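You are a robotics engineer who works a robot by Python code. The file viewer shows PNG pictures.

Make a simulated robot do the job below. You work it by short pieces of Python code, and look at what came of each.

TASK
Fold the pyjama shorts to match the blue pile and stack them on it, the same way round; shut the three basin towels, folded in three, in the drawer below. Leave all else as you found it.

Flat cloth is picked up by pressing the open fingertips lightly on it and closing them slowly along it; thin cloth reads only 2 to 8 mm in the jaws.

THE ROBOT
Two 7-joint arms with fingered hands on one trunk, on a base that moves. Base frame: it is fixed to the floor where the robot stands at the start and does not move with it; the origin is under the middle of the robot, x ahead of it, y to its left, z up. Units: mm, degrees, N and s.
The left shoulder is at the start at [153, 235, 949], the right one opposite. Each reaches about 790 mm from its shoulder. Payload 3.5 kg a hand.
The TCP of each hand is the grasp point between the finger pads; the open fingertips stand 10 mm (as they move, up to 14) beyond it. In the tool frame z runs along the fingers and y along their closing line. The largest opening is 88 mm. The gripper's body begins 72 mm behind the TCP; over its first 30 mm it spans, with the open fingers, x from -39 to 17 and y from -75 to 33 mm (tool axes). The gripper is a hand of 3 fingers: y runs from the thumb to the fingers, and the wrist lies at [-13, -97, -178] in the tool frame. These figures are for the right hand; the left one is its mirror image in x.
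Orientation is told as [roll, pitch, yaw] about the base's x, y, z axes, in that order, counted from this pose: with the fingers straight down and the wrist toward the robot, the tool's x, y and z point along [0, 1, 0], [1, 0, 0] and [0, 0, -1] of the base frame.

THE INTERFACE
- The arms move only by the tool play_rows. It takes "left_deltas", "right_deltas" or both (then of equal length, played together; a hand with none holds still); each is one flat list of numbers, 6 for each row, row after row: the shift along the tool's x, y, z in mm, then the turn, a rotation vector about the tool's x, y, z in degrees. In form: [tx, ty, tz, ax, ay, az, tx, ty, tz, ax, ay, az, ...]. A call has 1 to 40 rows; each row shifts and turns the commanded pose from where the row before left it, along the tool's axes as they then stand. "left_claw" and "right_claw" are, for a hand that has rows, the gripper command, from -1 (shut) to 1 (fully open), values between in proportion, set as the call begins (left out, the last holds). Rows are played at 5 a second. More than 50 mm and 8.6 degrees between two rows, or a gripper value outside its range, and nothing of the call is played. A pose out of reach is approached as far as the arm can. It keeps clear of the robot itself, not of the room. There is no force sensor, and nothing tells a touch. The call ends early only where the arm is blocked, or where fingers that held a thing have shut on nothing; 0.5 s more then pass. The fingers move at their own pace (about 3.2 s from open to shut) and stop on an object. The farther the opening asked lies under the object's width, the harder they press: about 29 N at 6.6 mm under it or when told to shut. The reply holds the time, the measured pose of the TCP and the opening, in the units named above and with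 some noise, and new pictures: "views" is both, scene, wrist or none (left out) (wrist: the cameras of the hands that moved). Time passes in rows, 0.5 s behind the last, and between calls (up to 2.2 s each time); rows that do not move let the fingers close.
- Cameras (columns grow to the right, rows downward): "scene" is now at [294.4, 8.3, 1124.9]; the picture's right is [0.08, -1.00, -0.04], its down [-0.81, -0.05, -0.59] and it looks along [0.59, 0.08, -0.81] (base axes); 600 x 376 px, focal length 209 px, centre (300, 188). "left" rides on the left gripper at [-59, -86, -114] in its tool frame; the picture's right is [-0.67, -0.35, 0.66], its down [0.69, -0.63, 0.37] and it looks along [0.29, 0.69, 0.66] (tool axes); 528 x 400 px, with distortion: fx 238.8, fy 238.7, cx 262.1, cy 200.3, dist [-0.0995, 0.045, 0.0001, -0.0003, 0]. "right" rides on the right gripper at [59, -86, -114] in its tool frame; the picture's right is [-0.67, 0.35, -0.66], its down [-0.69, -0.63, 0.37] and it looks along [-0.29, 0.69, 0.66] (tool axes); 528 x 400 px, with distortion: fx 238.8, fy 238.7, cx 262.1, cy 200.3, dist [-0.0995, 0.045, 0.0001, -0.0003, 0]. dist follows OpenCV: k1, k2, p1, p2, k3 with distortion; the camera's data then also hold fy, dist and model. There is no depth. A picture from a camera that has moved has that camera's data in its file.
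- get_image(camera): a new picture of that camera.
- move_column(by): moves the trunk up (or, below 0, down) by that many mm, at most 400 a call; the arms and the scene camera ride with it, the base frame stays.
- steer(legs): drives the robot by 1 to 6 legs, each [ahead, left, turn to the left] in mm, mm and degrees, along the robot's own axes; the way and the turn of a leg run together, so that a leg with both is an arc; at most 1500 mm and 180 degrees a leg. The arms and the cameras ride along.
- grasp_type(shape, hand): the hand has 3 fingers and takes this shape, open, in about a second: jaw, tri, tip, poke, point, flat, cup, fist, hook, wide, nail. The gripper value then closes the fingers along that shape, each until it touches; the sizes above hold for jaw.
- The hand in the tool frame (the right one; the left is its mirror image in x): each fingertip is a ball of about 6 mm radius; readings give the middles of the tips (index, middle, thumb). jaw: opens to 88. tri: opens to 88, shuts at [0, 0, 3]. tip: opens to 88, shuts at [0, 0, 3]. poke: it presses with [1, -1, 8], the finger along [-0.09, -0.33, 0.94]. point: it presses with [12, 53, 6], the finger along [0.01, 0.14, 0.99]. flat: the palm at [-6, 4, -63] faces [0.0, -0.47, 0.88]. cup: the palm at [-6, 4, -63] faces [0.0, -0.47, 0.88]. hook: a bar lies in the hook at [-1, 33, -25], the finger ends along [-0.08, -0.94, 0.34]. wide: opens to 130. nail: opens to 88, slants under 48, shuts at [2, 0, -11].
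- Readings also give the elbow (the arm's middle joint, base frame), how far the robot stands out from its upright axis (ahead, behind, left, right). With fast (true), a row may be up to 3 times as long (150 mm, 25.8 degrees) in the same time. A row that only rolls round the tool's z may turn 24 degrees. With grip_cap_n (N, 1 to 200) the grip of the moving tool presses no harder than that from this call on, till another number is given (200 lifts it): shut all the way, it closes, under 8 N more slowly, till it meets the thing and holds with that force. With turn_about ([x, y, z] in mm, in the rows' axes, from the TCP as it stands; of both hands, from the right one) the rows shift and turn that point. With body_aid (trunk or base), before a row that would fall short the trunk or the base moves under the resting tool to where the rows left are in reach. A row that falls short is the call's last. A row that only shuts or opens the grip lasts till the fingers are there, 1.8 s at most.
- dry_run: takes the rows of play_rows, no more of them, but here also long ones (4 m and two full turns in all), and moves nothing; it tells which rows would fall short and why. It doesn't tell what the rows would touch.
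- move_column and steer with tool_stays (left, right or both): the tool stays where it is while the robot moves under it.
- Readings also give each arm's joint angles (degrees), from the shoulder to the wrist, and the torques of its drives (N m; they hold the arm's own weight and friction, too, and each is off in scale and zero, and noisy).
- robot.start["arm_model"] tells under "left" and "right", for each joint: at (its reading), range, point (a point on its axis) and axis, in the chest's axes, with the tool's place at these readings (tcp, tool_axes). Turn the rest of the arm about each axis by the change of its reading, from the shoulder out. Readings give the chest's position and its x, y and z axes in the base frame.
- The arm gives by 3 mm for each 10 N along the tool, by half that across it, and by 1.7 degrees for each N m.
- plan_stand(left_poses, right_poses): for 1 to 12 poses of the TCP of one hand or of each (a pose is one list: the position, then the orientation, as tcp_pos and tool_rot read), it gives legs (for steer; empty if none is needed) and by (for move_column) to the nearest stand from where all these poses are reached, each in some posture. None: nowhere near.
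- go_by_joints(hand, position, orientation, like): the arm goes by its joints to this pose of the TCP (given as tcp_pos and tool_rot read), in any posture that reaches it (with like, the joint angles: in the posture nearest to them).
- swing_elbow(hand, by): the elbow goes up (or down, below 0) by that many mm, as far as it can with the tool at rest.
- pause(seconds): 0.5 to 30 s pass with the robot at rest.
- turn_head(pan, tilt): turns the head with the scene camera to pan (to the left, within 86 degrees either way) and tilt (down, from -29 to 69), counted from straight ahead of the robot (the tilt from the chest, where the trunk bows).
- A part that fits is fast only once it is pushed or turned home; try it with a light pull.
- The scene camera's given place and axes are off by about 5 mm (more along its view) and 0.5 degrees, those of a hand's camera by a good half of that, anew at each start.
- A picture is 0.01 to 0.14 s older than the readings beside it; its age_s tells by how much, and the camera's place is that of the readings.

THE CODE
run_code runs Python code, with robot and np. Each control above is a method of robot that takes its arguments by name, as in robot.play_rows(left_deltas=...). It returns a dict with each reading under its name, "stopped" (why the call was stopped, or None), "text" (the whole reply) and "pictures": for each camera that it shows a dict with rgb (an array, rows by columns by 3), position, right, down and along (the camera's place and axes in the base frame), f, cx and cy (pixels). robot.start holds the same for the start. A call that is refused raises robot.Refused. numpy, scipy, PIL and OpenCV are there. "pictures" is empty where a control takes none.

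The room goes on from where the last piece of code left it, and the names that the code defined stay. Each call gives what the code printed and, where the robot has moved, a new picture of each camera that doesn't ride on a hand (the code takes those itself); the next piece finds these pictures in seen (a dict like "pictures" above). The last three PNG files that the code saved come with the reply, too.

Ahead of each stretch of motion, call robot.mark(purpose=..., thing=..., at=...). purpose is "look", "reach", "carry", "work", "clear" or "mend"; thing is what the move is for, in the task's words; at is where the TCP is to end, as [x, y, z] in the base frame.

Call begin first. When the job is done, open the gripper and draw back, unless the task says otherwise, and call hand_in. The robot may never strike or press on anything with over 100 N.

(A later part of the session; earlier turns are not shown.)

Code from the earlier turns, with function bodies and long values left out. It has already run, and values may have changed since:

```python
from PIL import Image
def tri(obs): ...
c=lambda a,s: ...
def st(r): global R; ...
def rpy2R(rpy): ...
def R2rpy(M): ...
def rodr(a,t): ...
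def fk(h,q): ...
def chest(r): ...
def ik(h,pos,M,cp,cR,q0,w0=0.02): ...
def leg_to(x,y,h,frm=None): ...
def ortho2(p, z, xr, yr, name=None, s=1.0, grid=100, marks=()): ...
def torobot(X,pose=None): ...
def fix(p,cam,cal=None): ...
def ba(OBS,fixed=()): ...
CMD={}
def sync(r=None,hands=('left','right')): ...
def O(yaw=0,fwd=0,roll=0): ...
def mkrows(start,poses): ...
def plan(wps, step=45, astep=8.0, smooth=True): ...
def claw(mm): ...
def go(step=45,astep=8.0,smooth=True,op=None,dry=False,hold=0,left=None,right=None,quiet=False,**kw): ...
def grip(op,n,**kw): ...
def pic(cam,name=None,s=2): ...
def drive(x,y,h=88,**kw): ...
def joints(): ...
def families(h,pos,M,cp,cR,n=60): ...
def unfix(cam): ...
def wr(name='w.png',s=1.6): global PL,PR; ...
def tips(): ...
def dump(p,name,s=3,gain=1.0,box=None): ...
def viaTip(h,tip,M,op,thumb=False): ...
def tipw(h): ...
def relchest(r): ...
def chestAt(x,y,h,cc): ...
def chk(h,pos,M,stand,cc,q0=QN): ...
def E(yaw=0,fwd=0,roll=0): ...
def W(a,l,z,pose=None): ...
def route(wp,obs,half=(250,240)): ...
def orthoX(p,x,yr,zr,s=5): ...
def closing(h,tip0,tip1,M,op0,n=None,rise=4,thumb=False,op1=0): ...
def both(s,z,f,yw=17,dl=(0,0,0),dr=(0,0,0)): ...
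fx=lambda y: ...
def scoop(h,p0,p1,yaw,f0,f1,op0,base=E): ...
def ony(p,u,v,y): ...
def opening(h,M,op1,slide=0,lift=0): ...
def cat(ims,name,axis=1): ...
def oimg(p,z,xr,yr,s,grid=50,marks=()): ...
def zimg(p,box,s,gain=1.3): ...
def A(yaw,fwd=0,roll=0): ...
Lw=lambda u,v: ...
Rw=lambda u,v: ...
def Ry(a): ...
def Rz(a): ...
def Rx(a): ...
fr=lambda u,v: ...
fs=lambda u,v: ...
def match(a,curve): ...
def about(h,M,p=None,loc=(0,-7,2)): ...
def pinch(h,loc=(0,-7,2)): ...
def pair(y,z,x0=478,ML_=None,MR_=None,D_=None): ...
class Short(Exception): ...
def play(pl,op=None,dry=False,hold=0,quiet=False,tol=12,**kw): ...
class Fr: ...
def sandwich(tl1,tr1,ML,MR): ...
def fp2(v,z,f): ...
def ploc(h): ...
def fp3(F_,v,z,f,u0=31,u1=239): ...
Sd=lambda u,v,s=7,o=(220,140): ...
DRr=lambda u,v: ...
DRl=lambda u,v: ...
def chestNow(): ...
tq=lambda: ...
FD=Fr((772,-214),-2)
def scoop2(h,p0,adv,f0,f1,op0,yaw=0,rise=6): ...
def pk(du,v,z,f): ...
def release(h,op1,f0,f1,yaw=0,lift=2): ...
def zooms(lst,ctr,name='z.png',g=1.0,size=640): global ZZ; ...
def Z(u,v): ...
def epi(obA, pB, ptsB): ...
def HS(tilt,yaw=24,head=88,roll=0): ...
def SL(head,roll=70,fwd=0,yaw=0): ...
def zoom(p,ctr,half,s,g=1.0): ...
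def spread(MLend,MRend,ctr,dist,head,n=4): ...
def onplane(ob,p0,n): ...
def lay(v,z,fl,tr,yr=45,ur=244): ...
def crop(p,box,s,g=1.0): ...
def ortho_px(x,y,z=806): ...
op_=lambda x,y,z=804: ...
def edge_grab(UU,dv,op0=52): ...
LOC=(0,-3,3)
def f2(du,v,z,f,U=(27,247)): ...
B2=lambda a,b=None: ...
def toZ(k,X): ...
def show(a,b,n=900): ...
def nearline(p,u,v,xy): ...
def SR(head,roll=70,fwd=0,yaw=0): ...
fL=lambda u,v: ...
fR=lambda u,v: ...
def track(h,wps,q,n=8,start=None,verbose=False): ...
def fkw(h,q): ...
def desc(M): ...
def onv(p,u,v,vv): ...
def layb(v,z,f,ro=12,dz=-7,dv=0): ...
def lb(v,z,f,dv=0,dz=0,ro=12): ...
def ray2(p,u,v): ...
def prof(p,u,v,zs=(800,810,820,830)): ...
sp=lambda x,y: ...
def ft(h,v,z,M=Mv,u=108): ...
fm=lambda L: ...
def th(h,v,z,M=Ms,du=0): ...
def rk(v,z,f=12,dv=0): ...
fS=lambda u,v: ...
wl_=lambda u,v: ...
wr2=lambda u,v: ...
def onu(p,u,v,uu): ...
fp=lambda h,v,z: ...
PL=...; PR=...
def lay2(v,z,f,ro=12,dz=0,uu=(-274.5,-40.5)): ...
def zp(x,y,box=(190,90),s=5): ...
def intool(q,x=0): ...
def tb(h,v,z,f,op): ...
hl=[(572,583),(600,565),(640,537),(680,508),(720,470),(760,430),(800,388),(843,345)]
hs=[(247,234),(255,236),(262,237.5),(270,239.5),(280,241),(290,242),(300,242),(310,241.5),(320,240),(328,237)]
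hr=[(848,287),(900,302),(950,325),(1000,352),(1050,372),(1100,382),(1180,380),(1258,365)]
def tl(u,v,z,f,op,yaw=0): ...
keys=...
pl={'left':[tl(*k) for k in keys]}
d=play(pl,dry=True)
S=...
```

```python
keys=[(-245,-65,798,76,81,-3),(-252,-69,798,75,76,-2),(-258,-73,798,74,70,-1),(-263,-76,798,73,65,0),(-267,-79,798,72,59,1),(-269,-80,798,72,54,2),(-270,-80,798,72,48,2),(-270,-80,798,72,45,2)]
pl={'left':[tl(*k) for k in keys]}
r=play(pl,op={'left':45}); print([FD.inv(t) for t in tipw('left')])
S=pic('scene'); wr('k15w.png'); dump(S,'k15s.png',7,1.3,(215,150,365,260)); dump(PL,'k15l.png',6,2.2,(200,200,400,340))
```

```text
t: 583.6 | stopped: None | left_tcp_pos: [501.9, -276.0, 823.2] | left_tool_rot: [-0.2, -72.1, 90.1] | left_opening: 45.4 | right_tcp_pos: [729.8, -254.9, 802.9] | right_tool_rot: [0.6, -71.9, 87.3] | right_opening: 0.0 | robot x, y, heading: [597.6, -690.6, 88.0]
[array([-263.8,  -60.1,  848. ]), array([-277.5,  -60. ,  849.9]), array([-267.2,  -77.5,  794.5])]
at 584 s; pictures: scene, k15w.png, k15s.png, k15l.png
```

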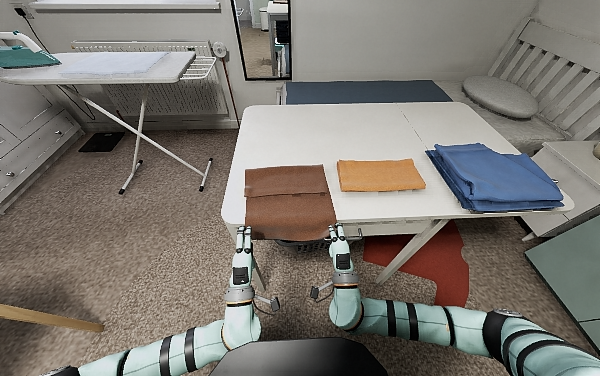

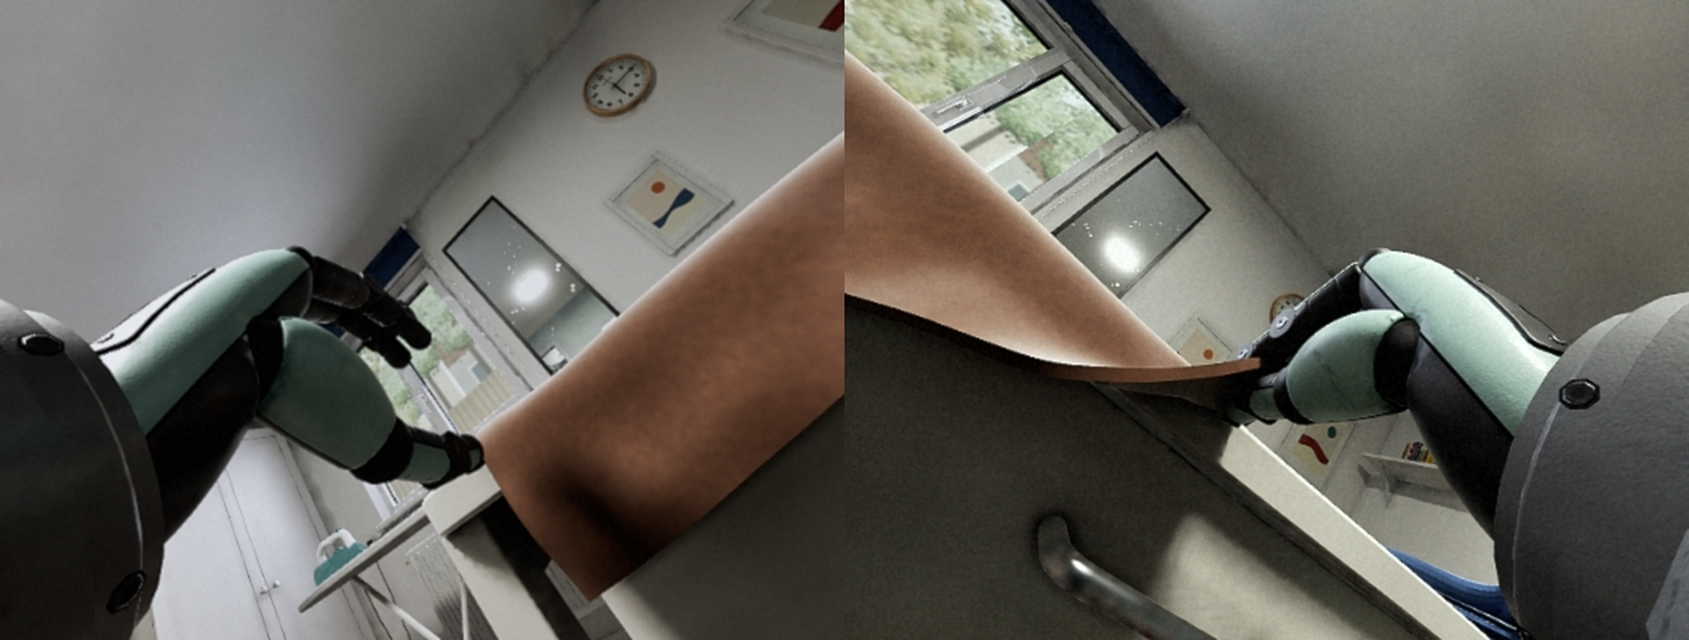

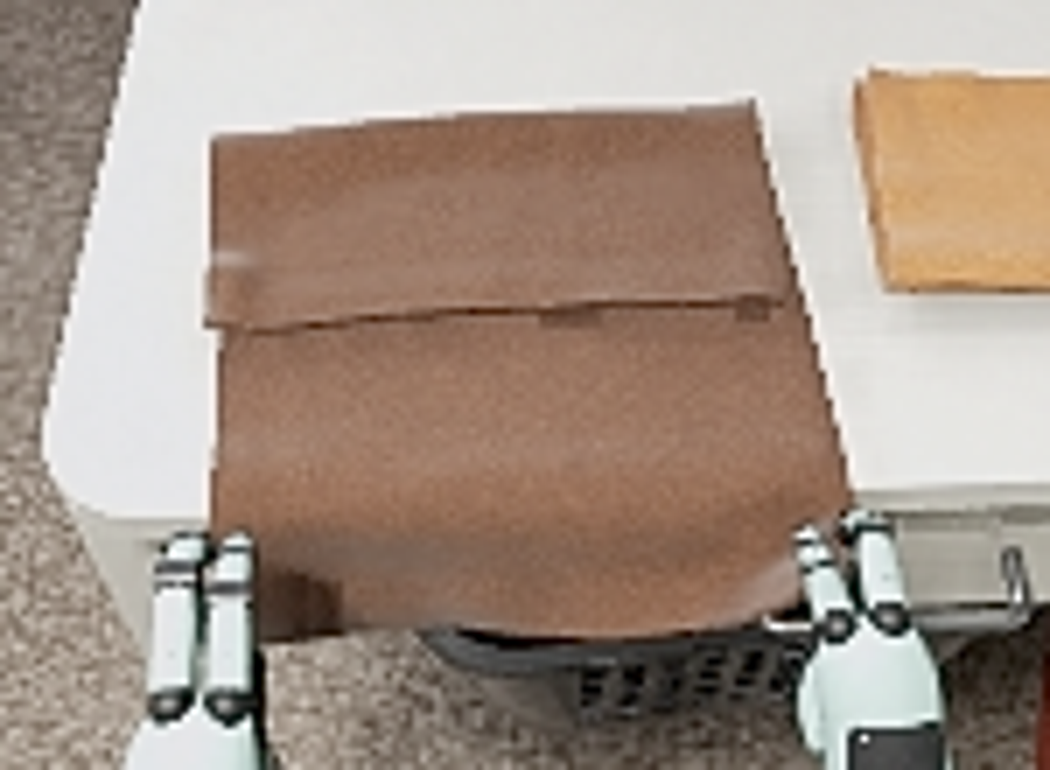

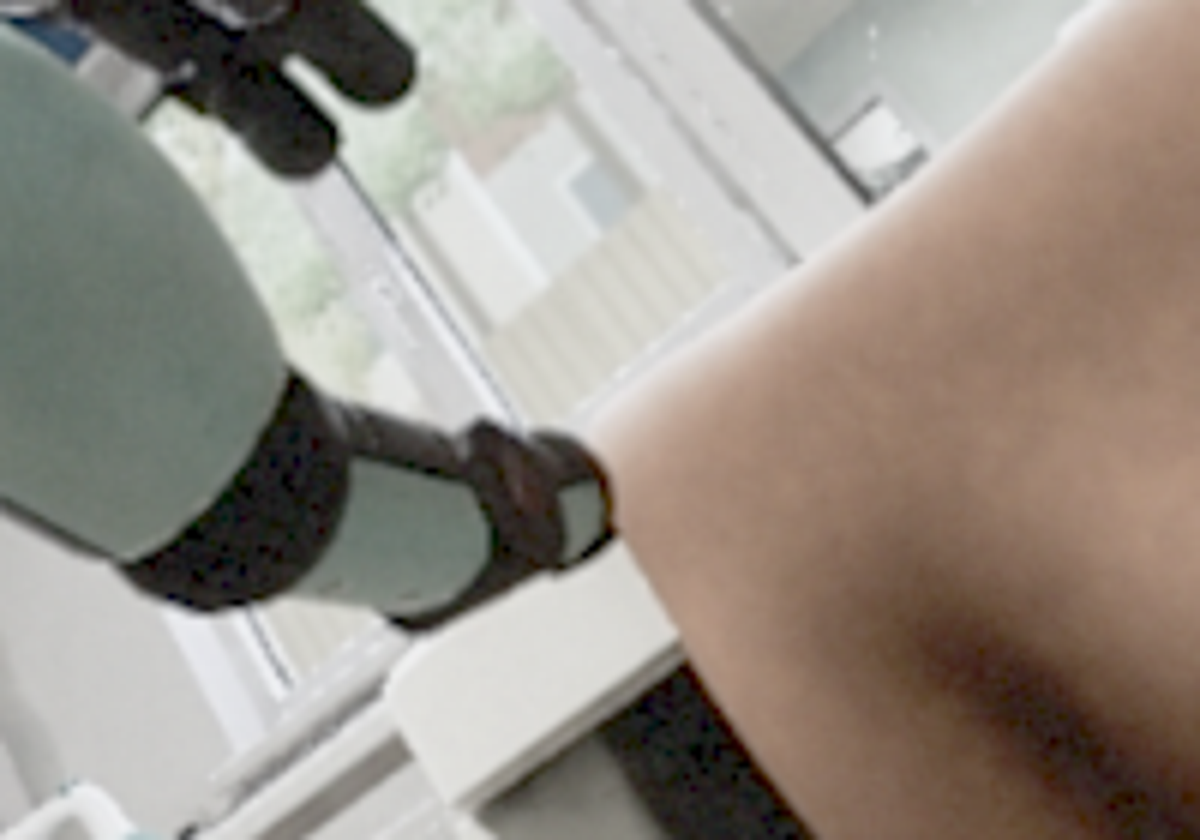

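```python
robot.mark(purpose='mend',thing='brown basin towel: slide it in so that its near hem stands out for the pinch',at=[float(x) for x in FD(-200,185,822).round()])
wl=[tl(-258,-62,838,56,45,0),tl(-225,30,850,36,45,0),tl(-203,98,828,23,45,0),tl(-201,104,812.5,22,45,0)]
d=go(left=wl,step=[24,36,28,8],dry=True)
if 'every row' in d['text']:
    r=go(left=wl,step=[24,36,28,8]); print([FD.inv(t) for t in tipw('left')])
    pr=FD.inv(CMD['right'][0]); print(pr)
    wl=[tl(-200,114,812.5,22,45,0),tl(-199,150,812.5,22,45,0)]
    wr_=[(FD(pr[0],pr[1]+6,814),O(0,68)),(FD(pr[0],pr[1]+30,819),O(0,62))]
    r=go(left=wl,right=wr_,step=[6,9]); print([FD.inv(t) for t in tipw('left')])
    S=pic('scene'); wr('k16w.png'); dump(S,'k16s.png',7,1.3,(215,140,365,260)); ortho2(S,808,(400,850),(-320,130),'k16o.png',2.4,50)
```

```text
DRY 10 every row is in reach
left fingertips at the last pose, as now bent (base frame): [[584.0, -48.0, 831.0], [570.0, -47.0, 832.0], [577.0, -101.0, 810.0]]
t: 586.6 | stopped: None | left_tcp_pos: [578.5, -75.9, 825.5] | left_tool_rot: [-0.1, -22.3, 87.9] | left_opening: 45.2 | right_tcp_pos: [729.9, -255.9, 803.4] | right_tool_rot: [0.6, -71.9, 87.3] | right_opening: 0.0 | robot x, y, heading: [597.6, -690.6, 88.0]
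[array([-193.7,  157.3,  833. ]), array([-207.5,  159.3,  833.8]), array([-197.8,  105.4,  811.6])]
[-42.5 -43.9 803.8]
t: 588.3 | stopped: None | left_tcp_pos: [582.7, -29.5, 825.3] | left_tool_rot: [-0.1, -21.8, 87.8] | left_opening: 45.1 | right_tcp_pos: [730.5, -225.0, 818.4] | right_tool_rot: [0.5, -62.0, 87.5] | right_opening: 0.0 | robot x, y, heading: [597.6, -690.6, 88.0]
[array([-191.1,  204. ,  832.5]), array([-204.8,  205.8,  833.4]), array([-196. ,  151.4,  812.7])]
at 589 s; pictures: scene, k16w.png, k16s.png, k16o.png
```

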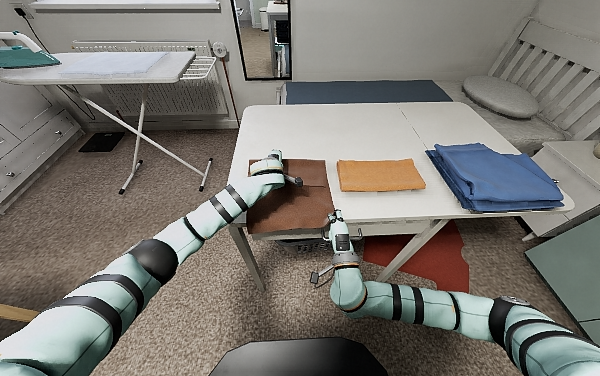

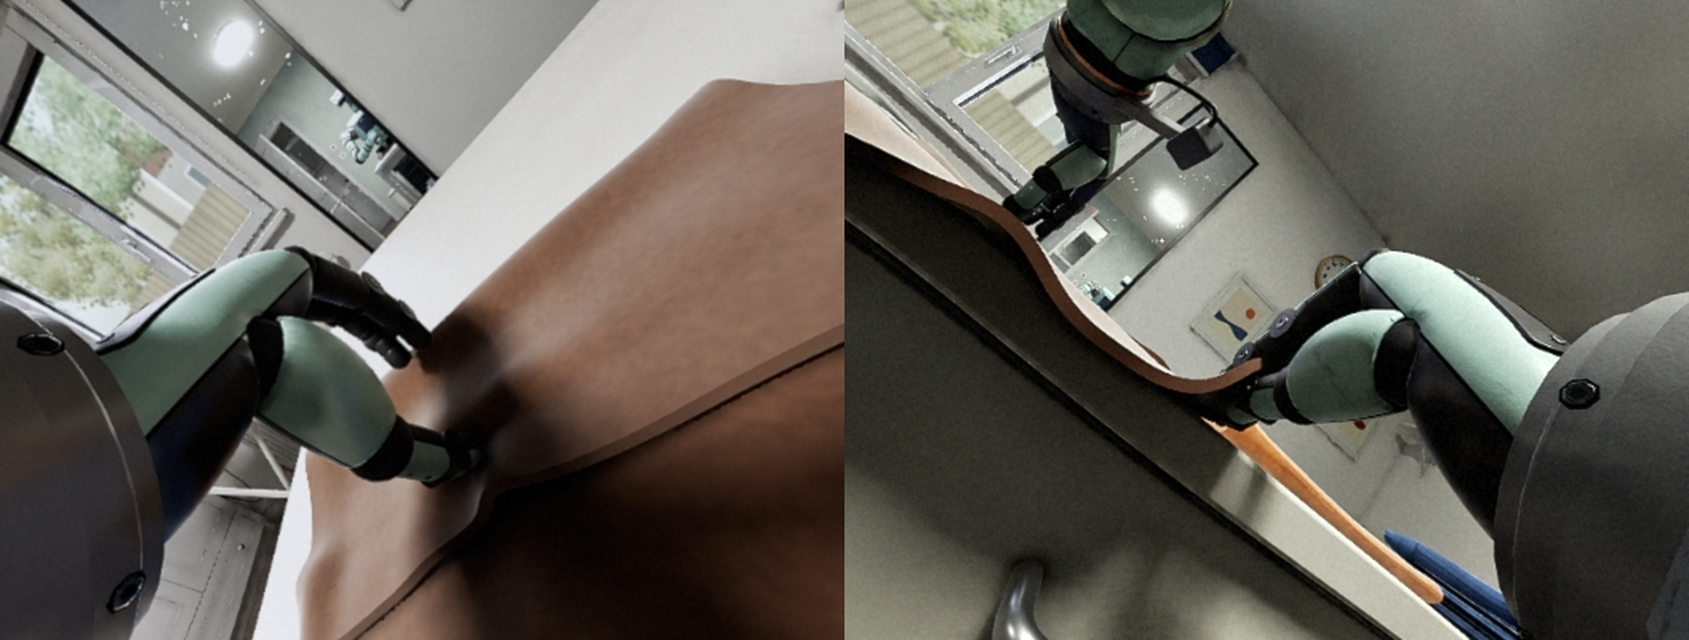

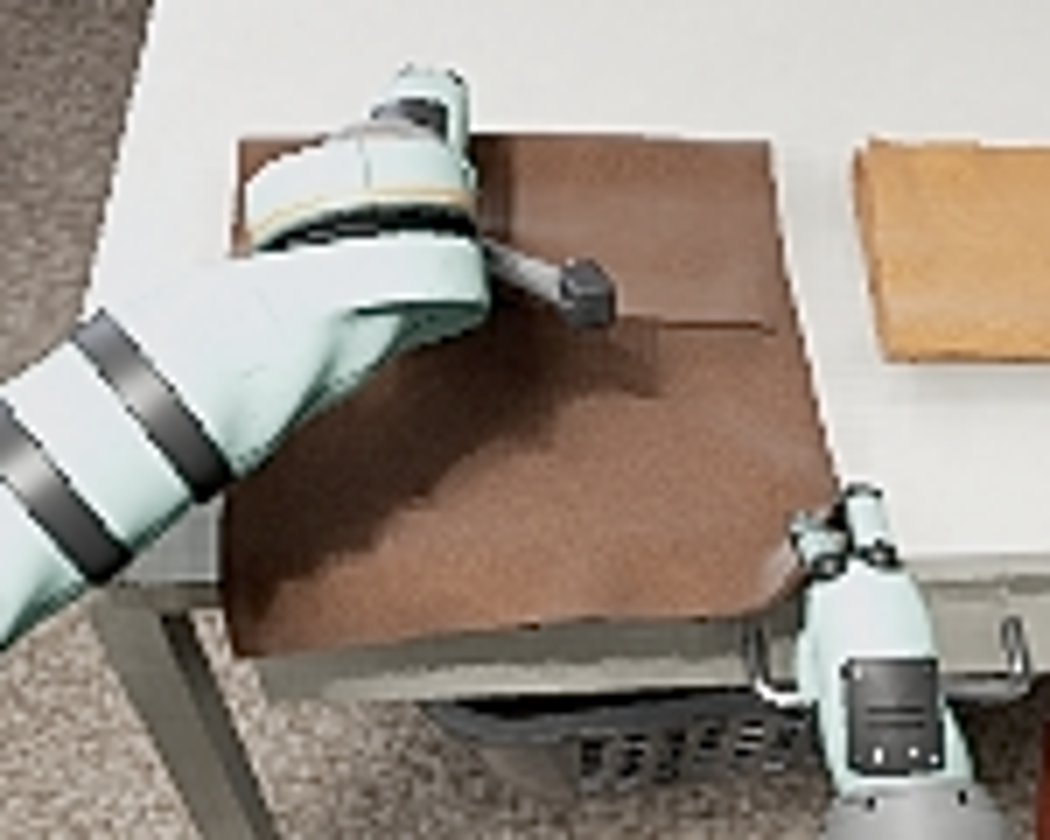

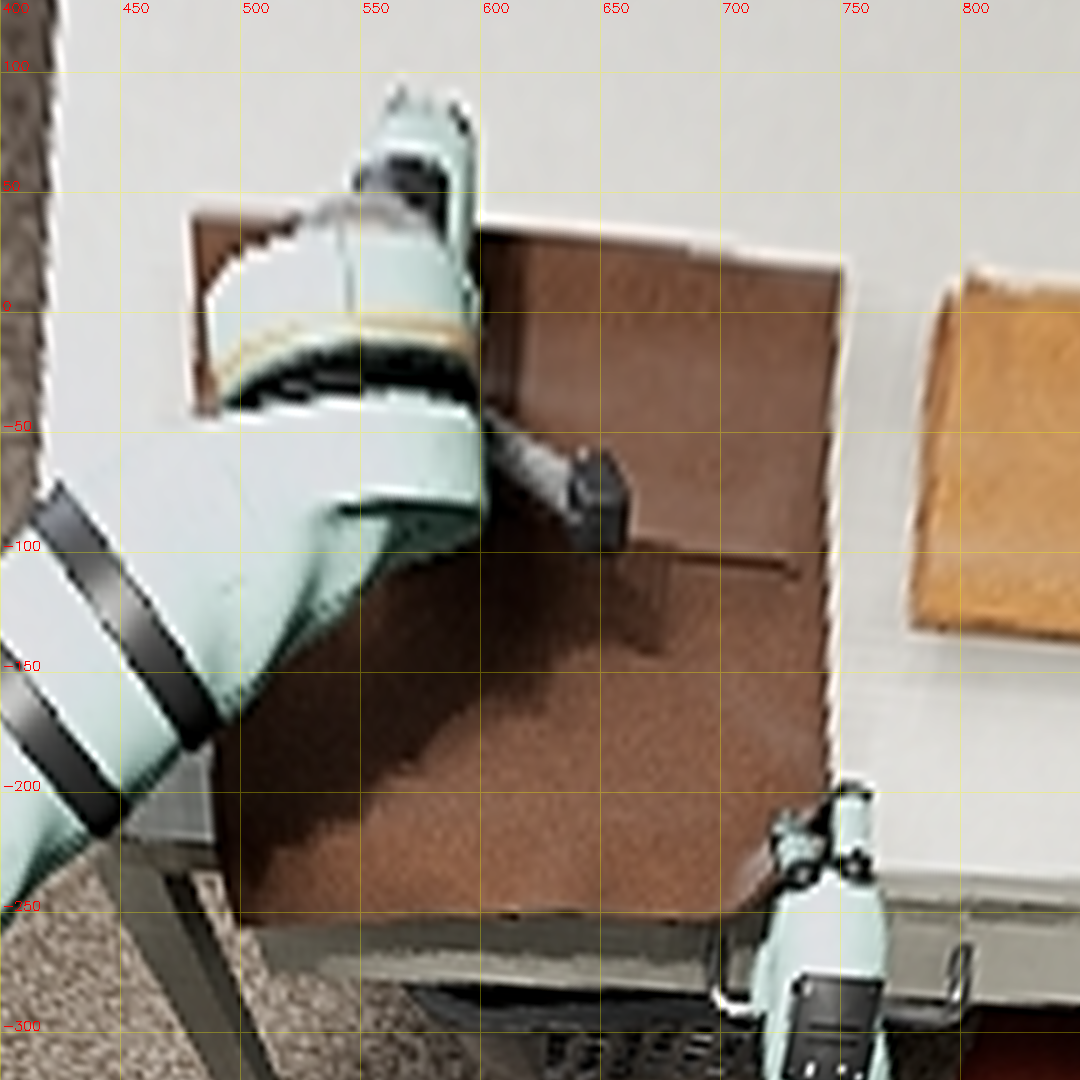

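```python
pr=FD.inv(CMD['right'][0])
r=go(left=[tl(-199,165,812.5,22,45,0)],right=[(FD(pr[0],pr[1]+10,821),O(0,60))],step=8)
S=pic('scene'); dump(S,'k17s.png',9,1.5,(225,195,345,255))
for q in [(247.5,233)]: print([onv(S,*q,vv).round() for vv in (-26,-32,-38)])
ortho2(S,800,(400,850),(-320,130),'k17o.png',2.4,50)
```

```text
t: 589.9 | stopped: None | left_tcp_pos: [583.0, -14.9, 825.4] | left_tool_rot: [-0.1, -21.9, 87.9] | left_opening: 45.4 | right_tcp_pos: [731.5, -215.7, 820.5] | right_tool_rot: [0.8, -60.1, 87.2] | right_opening: 0.0 | robot x, y, heading: [597.6, -690.6, 88.0]
[array([-284.,  -26.,  764.]), array([-282.,  -32.,  776.]), array([-279.,  -38.,  787.])]
at 590 s; pictures: scene, k17s.png, k17o.png
```

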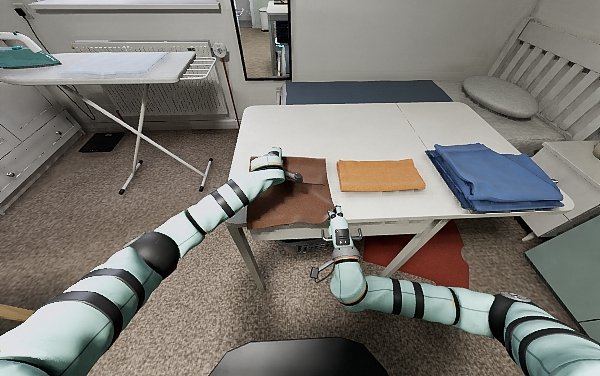

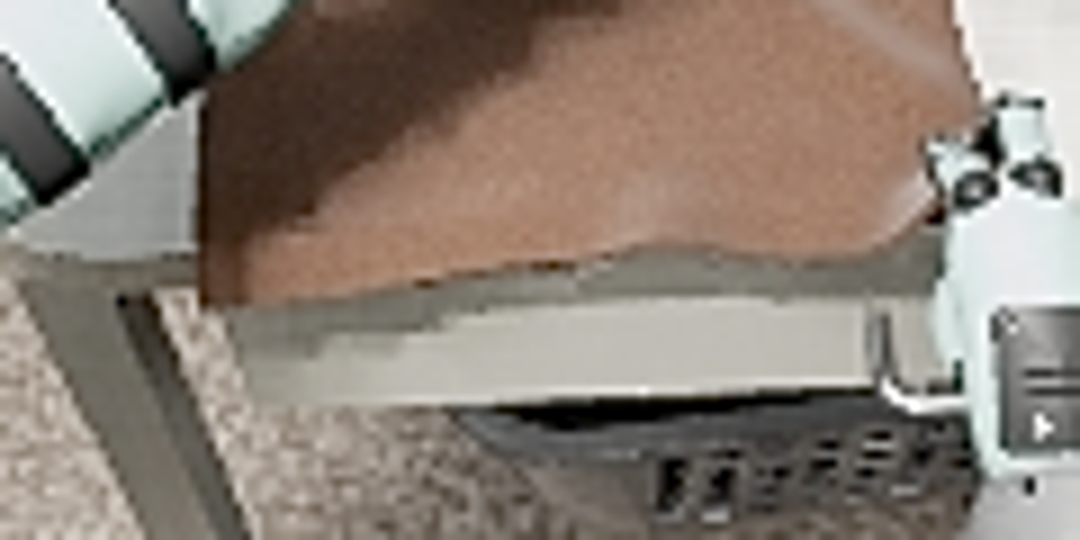

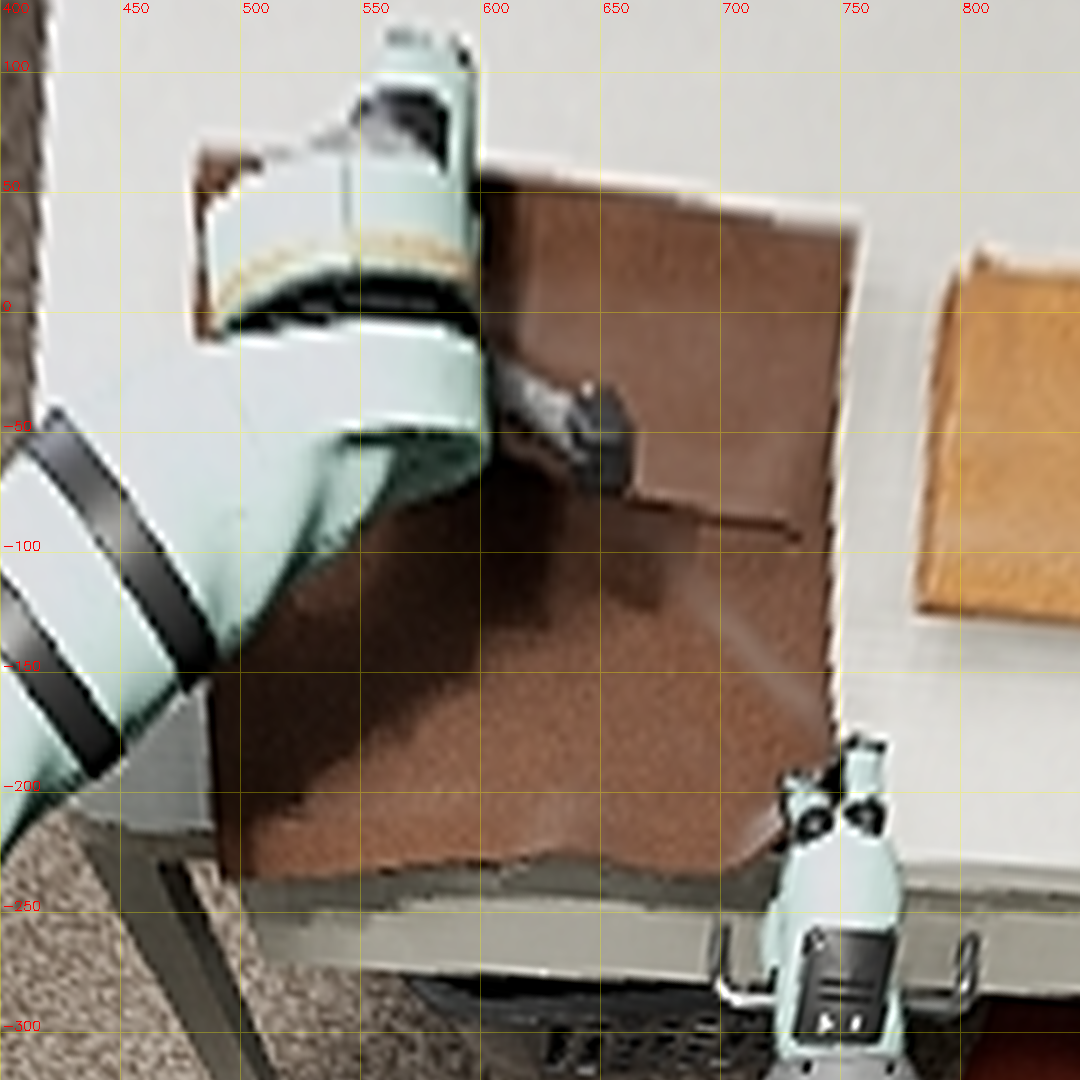

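```python
robot.mark(purpose='reach',thing='brown basin towel, near left corner',at=[float(x) for x in FD(-266,-25,803).round()])
p=CMD['left'][0]
wl=[(p+[-2,-3,20],O(0,24)),(FD(-238,70,866),O(0,33)),(FD(-262,-25,850),O(0,48)),(FD(-266,-50,818),O(0,58))]
d=go(left=wl,step=[11,36,36,22],dry=True)
if 'every row' in d['text']:
    r=go(left=wl,step=[11,36,36,22]); print([FD.inv(t) for t in tipw('left')])
    S=pic('scene'); wr('k18w.png'); zooms([(S,22),(PL,70)],FD(-278,-25,795),'k18l.png',g=0.7,size=800); ortho2(S,804,(400,850),(-320,130),'k18o.png',2.4,50)
```

```text
DRY 10 every row is in reach
left fingertips at the last pose, as now bent (base frame): [[513.0, -236.0, 838.0], [499.0, -235.0, 839.0], [507.0, -266.0, 790.0]]
t: 592.5 | stopped: None | left_tcp_pos: [507.1, -253.1, 815.5] | left_tool_rot: [-0.2, -58.2, 88.2] | left_opening: 45.4 | right_tcp_pos: [731.1, -215.1, 820.5] | right_tool_rot: [0.7, -60.1, 87.3] | right_opening: 0.0 | robot x, y, heading: [597.6, -690.6, 88.0]
[array([-259.1,  -31.6,  836.9]), array([-272.7,  -30.5,  838.6]), array([-263.4,  -60.6,  789.2])]
at 592 s; pictures: scene, k18w.png, k18l.png, k18o.png
```

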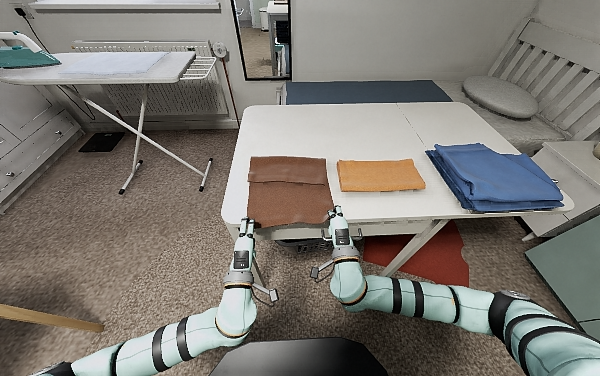

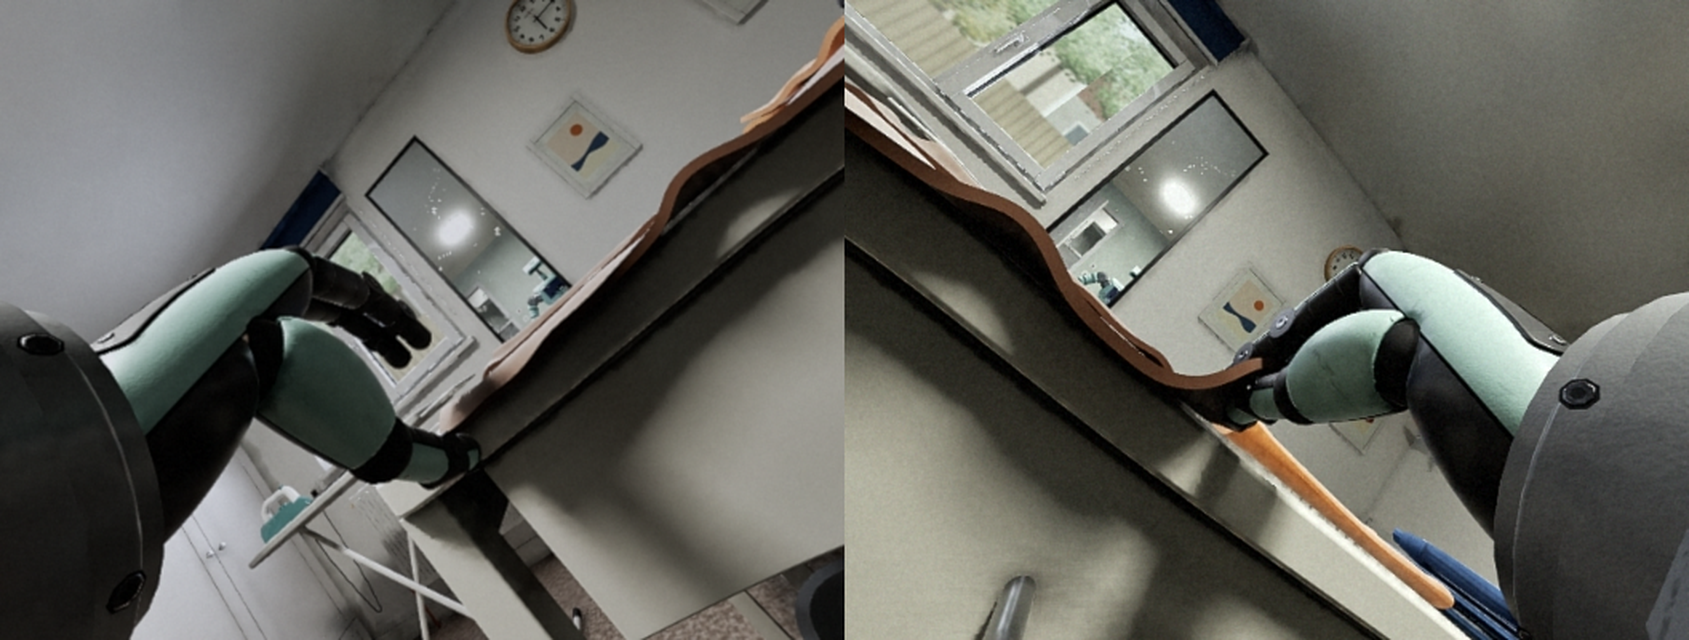

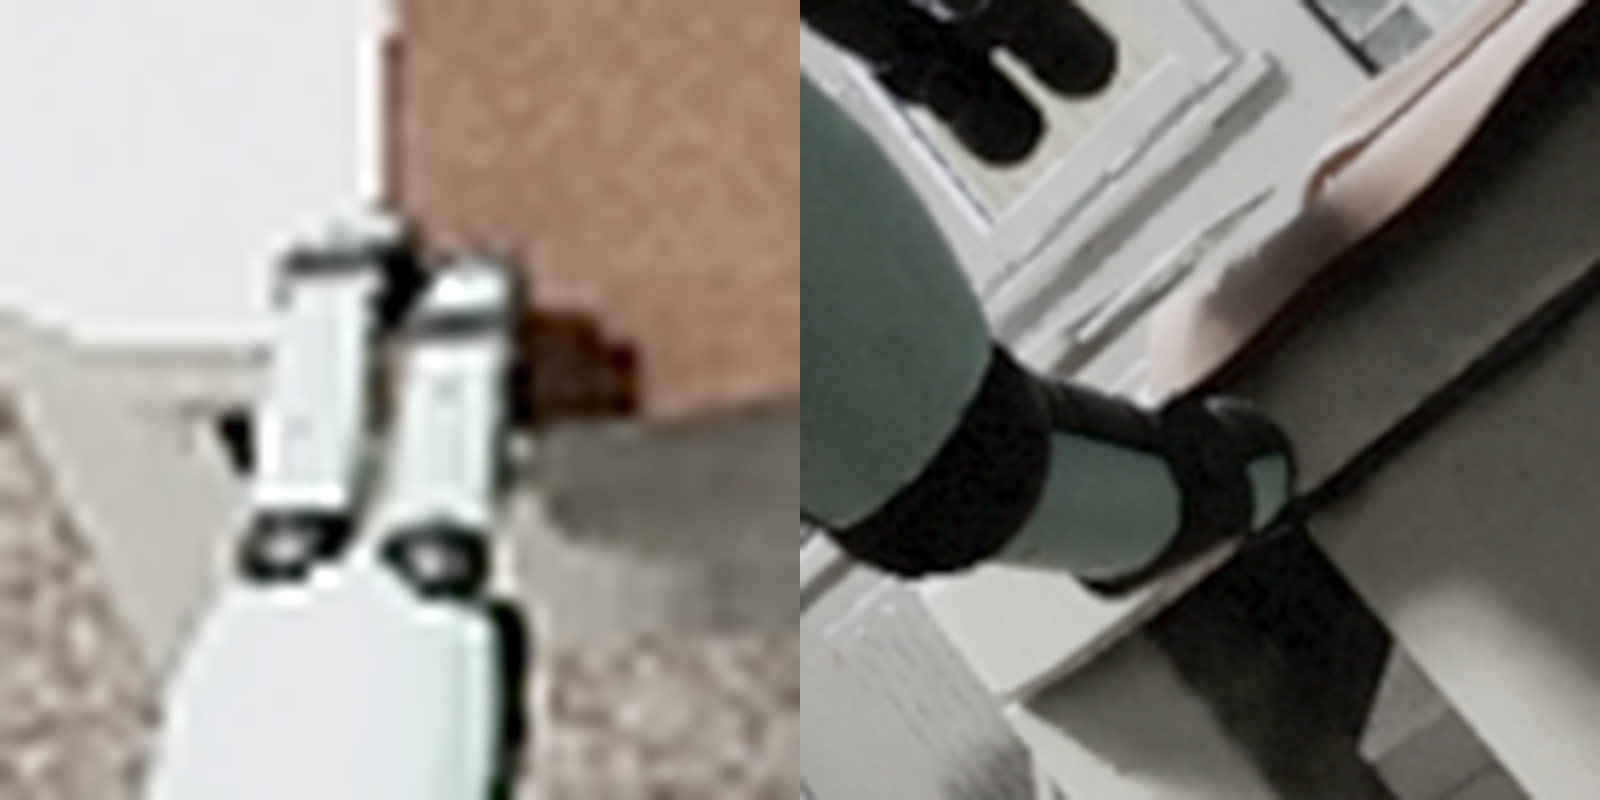

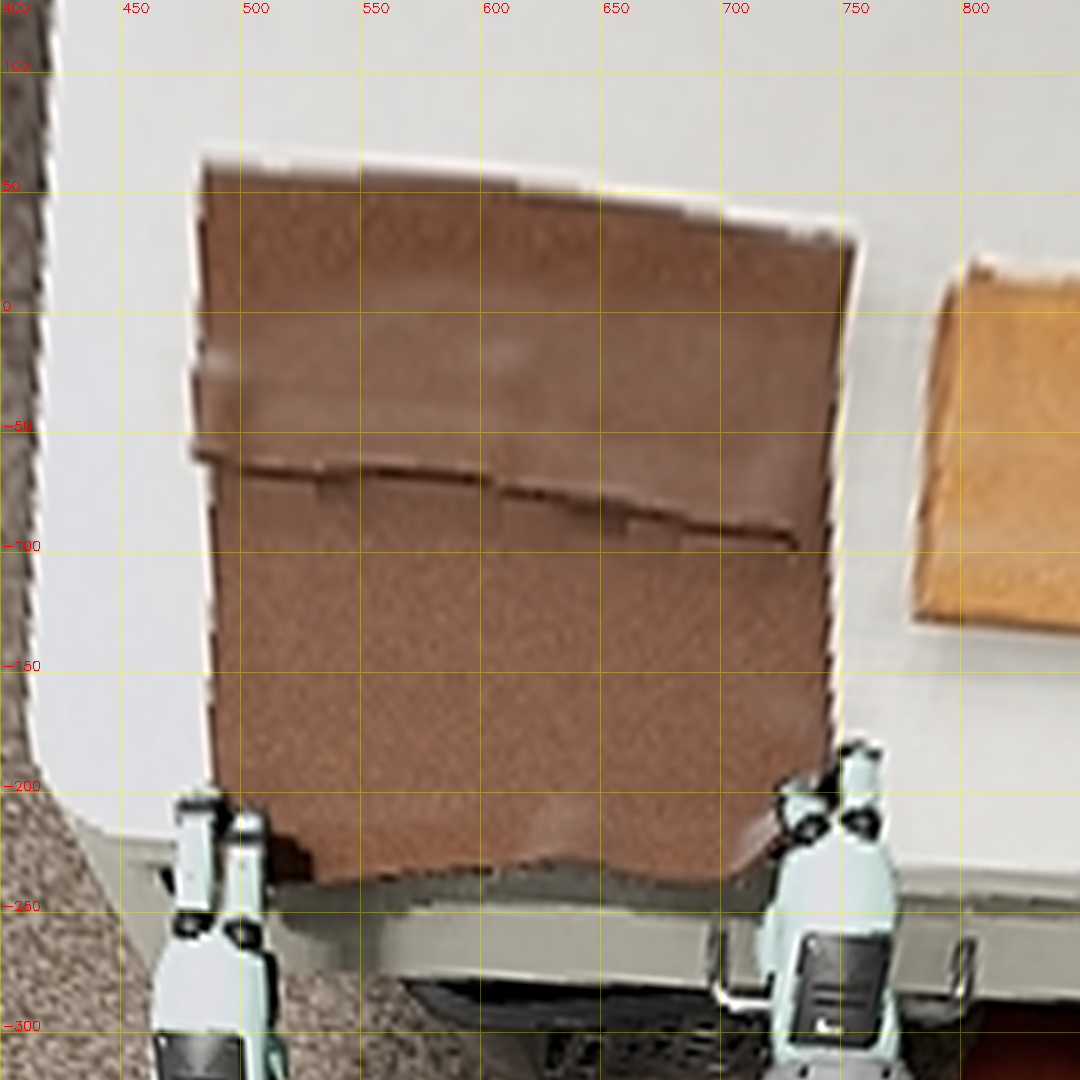

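```python
UB={'left':-267}; M58=O(0,58)
fp=lambda h,v,z:viaTip(h,FD(UB[h],v,z),M58,45)
wl=[fp('left',-8,826),fp('left',-6,810.5),fp('left',-15,810.3)]
r=go(left=wl,step=[14,7,5],smooth=False); print([FD.inv(t) for t in tipw('left')])
PL=pic('left'); a1=zoom(PL,FD(-270,-25,795),75,5.5,0.7)[0]; Image.fromarray(a1).save('k19l.png')
```

```text
t: 594.6 | stopped: None | left_tcp_pos: [508.6, -235.3, 785.8] | left_tool_rot: [-0.2, -58.2, 88.2] | left_opening: 46.3 | right_tcp_pos: [731.2, -215.1, 820.4] | right_tool_rot: [0.7, -60.1, 87.3] | right_opening: 0.0 | robot x, y, heading: [597.6, -690.6, 88.0]
[array([-257.4,  -11.4,  809.7]), array([-271.3,  -11.8,  810.1]), array([-262.6,  -42.8,  759.5])]
at 595 s; pictures: scene, k19l.png
```

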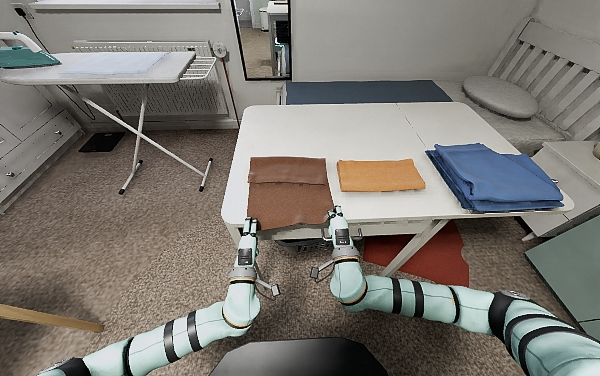

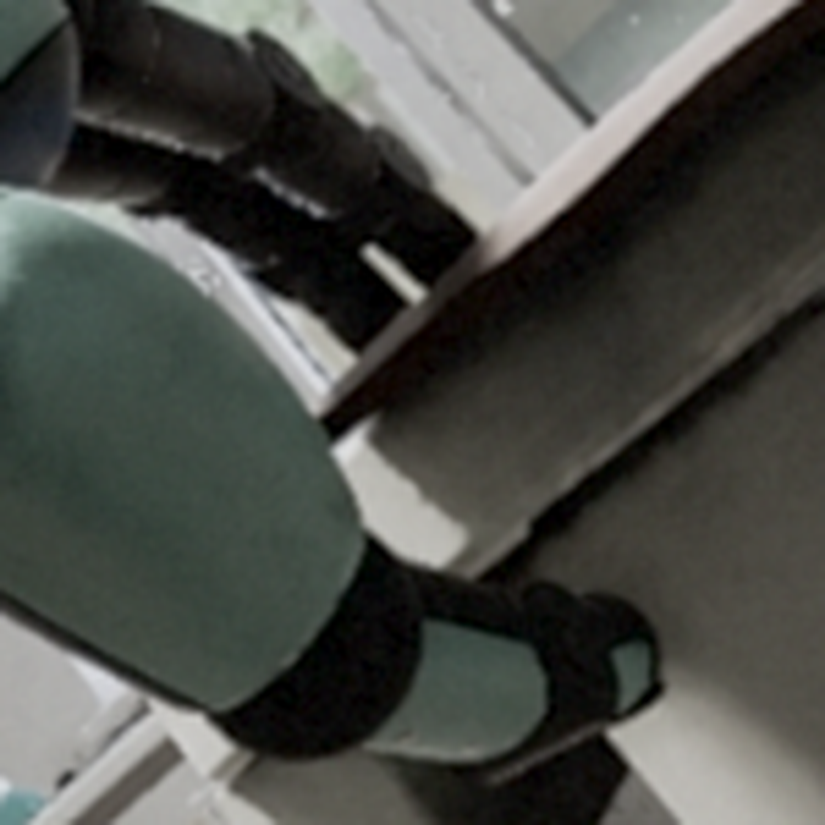

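```python
pl={'left':closing('left',FD(-267,-15,810.3),FD(-267,-19,813),M58,45)}
r=play(pl,op={'left':0},hold=1); tips()
def g2(uL_,vL,zL,uR_,vR,zR,f): return about('left',O(0,f),FD(uL_,vL,zL),LOC),about('right',O(0,f),FD(uR_,vR,zR),LOC)
robot.mark(purpose='work',thing='fold the near third of the brown basin towel over',at=[float(x) for x in FD(-277,207,833).round()])
w=[g2(-270,-20,832,-42,-4,834,51),g2(-273,10,868,-42,22,866,41)]
r=go(left=[a for a,b in w],right=[b for a,b in w],step=[12,16]); tips()
S=pic('scene'); wr('k20w.png')
```

```text
t: 597.1 | stopped: None | left_tcp_pos: [509.1, -227.2, 808.0] | left_tool_rot: [-0.2, -58.3, 88.2] | left_opening: 0.0 | right_tcp_pos: [731.2, -215.1, 820.4] | right_tool_rot: [0.7, -60.1, 87.2] | right_opening: 0.0 | robot x, y, heading: [597.6, -690.6, 88.0]
tips [[-6.3, 4.0, 3.5], [9.2, 3.4, 5.2], [0.1, -7.5, 4.2]] [[5.5, 0.9, 3.4], [-9.9, 3.4, 4.5], [-2.6, -5.3, 4.3]]
t: 598.8 | stopped: None | left_tcp_pos: [502.4, -193.1, 870.3] | left_tool_rot: [-0.4, -41.3, 88.2] | left_opening: 0.0 | right_tcp_pos: [732.3, -188.7, 869.3] | right_tool_rot: [0.4, -40.8, 87.7] | right_opening: 0.0 | robot x, y, heading: [597.6, -690.6, 88.0]
tips [[-5.2, 3.5, 3.1], [10.0, 2.7, 5.0], [0.1, -7.5, 4.2]] [[5.5, 0.9, 3.4], [-9.9, 3.4, 4.5], [-2.6, -5.3, 4.3]]
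at 599 s; pictures: scene, k20w.png
```

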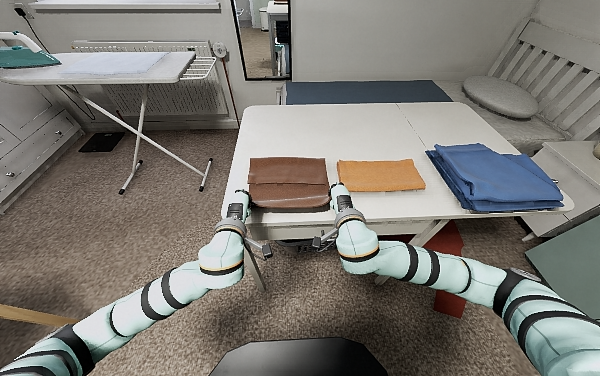

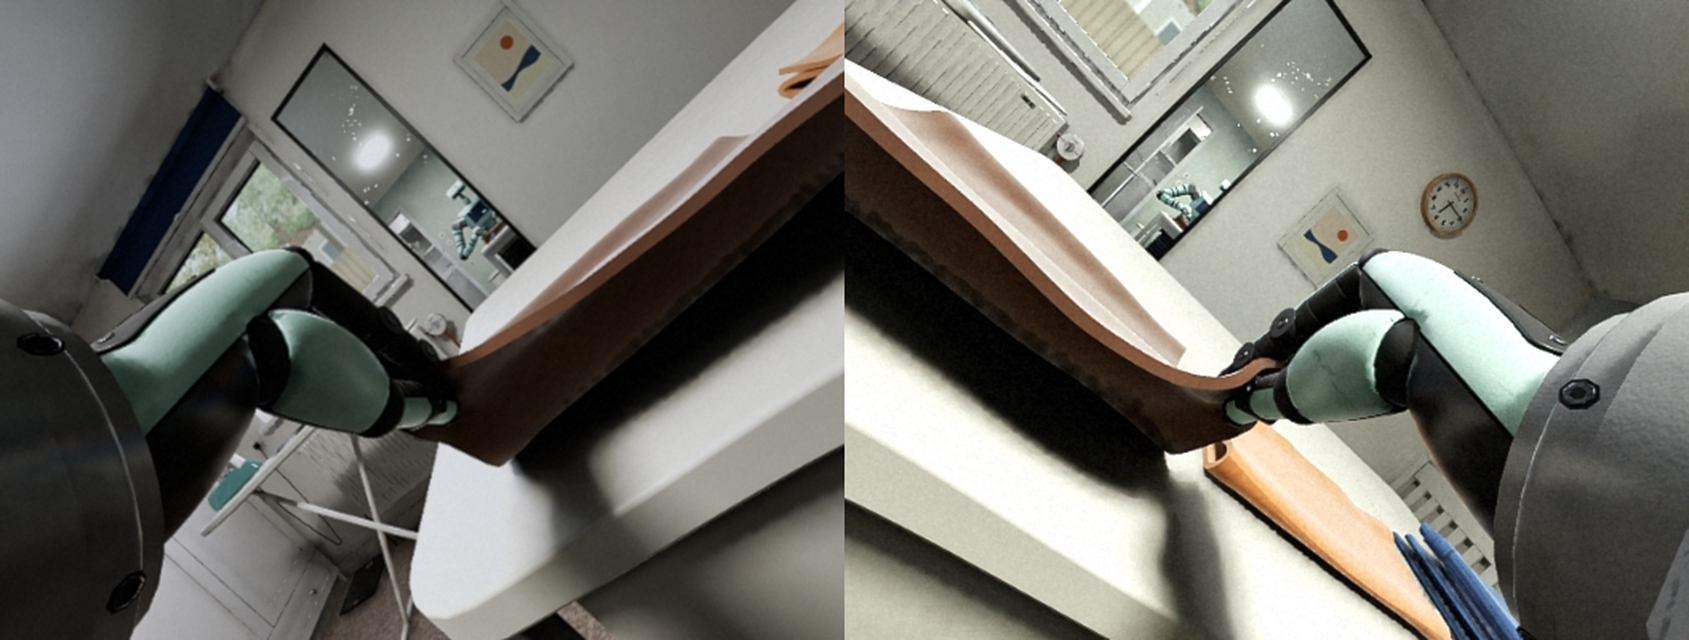

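```python
ortho2(S,812,(400,850),(-320,130),'k20o.png',2.4,50)
w=[g2(-276,82,893,-42,82,886,26),g2(-277,154,877,-42,144,872,12),g2(-277,191,850,-42,177,848,4),g2(-277,205,833,-42,189,832,0)]
d=go(left=[a for a,b in w],right=[b for a,b in w],step=[19,19,15,11],astep=6,dry=True)
if 'every row' in d['text']:
    r=go(left=[a for a,b in w],right=[b for a,b in w],step=[19,19,15,11],astep=6); tips(); joints()
    S=pic('scene'); wr('k21w.png'); ortho2(S,815,(400,850),(-320,130),'k21o.png',2.4,50)
```

```text
DRY 14 every row is in reach
left fingertips at the last pose, as now bent (base frame): [[510.0, 9.0, 830.0], [495.0, 9.0, 829.0], [504.0, -3.0, 830.0]]
right fingertips at the last pose, as now bent (base frame): [[733.0, -18.0, 831.0], [749.0, -17.0, 830.0], [741.0, -25.0, 830.0]]
t: 602.1 | stopped: None | left_tcp_pos: [505.2, 5.4, 833.4] | left_tool_rot: [-0.1, -0.1, 88.0] | left_opening: 0.0 | right_tcp_pos: [737.8, -18.9, 833.7] | right_tool_rot: [0.3, 0.3, 88.0] | right_opening: 0.0 | robot x, y, heading: [597.6, -690.6, 88.0]
tips [[-5.2, 3.3, 4.5], [10.6, 2.0, 4.1], [0.3, -9.2, 3.7]] [[5.5, 0.9, 3.4], [-9.9, 4.0, 5.1], [-3.5, -4.6, 3.2]]
[[65.9, 21.7, -31.8, 61.6, 48.0, -82.7, 59.5], [68.5, 28.2, -45.0, 67.2, 56.2, -81.6, 68.8]] [[338.0, -339.0, 981.0], [912.0, -355.0, 999.0]] [-199.0, 256.0]
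at 602 s; pictures: scene, k20o.png, k21w.png, k21o.png
```

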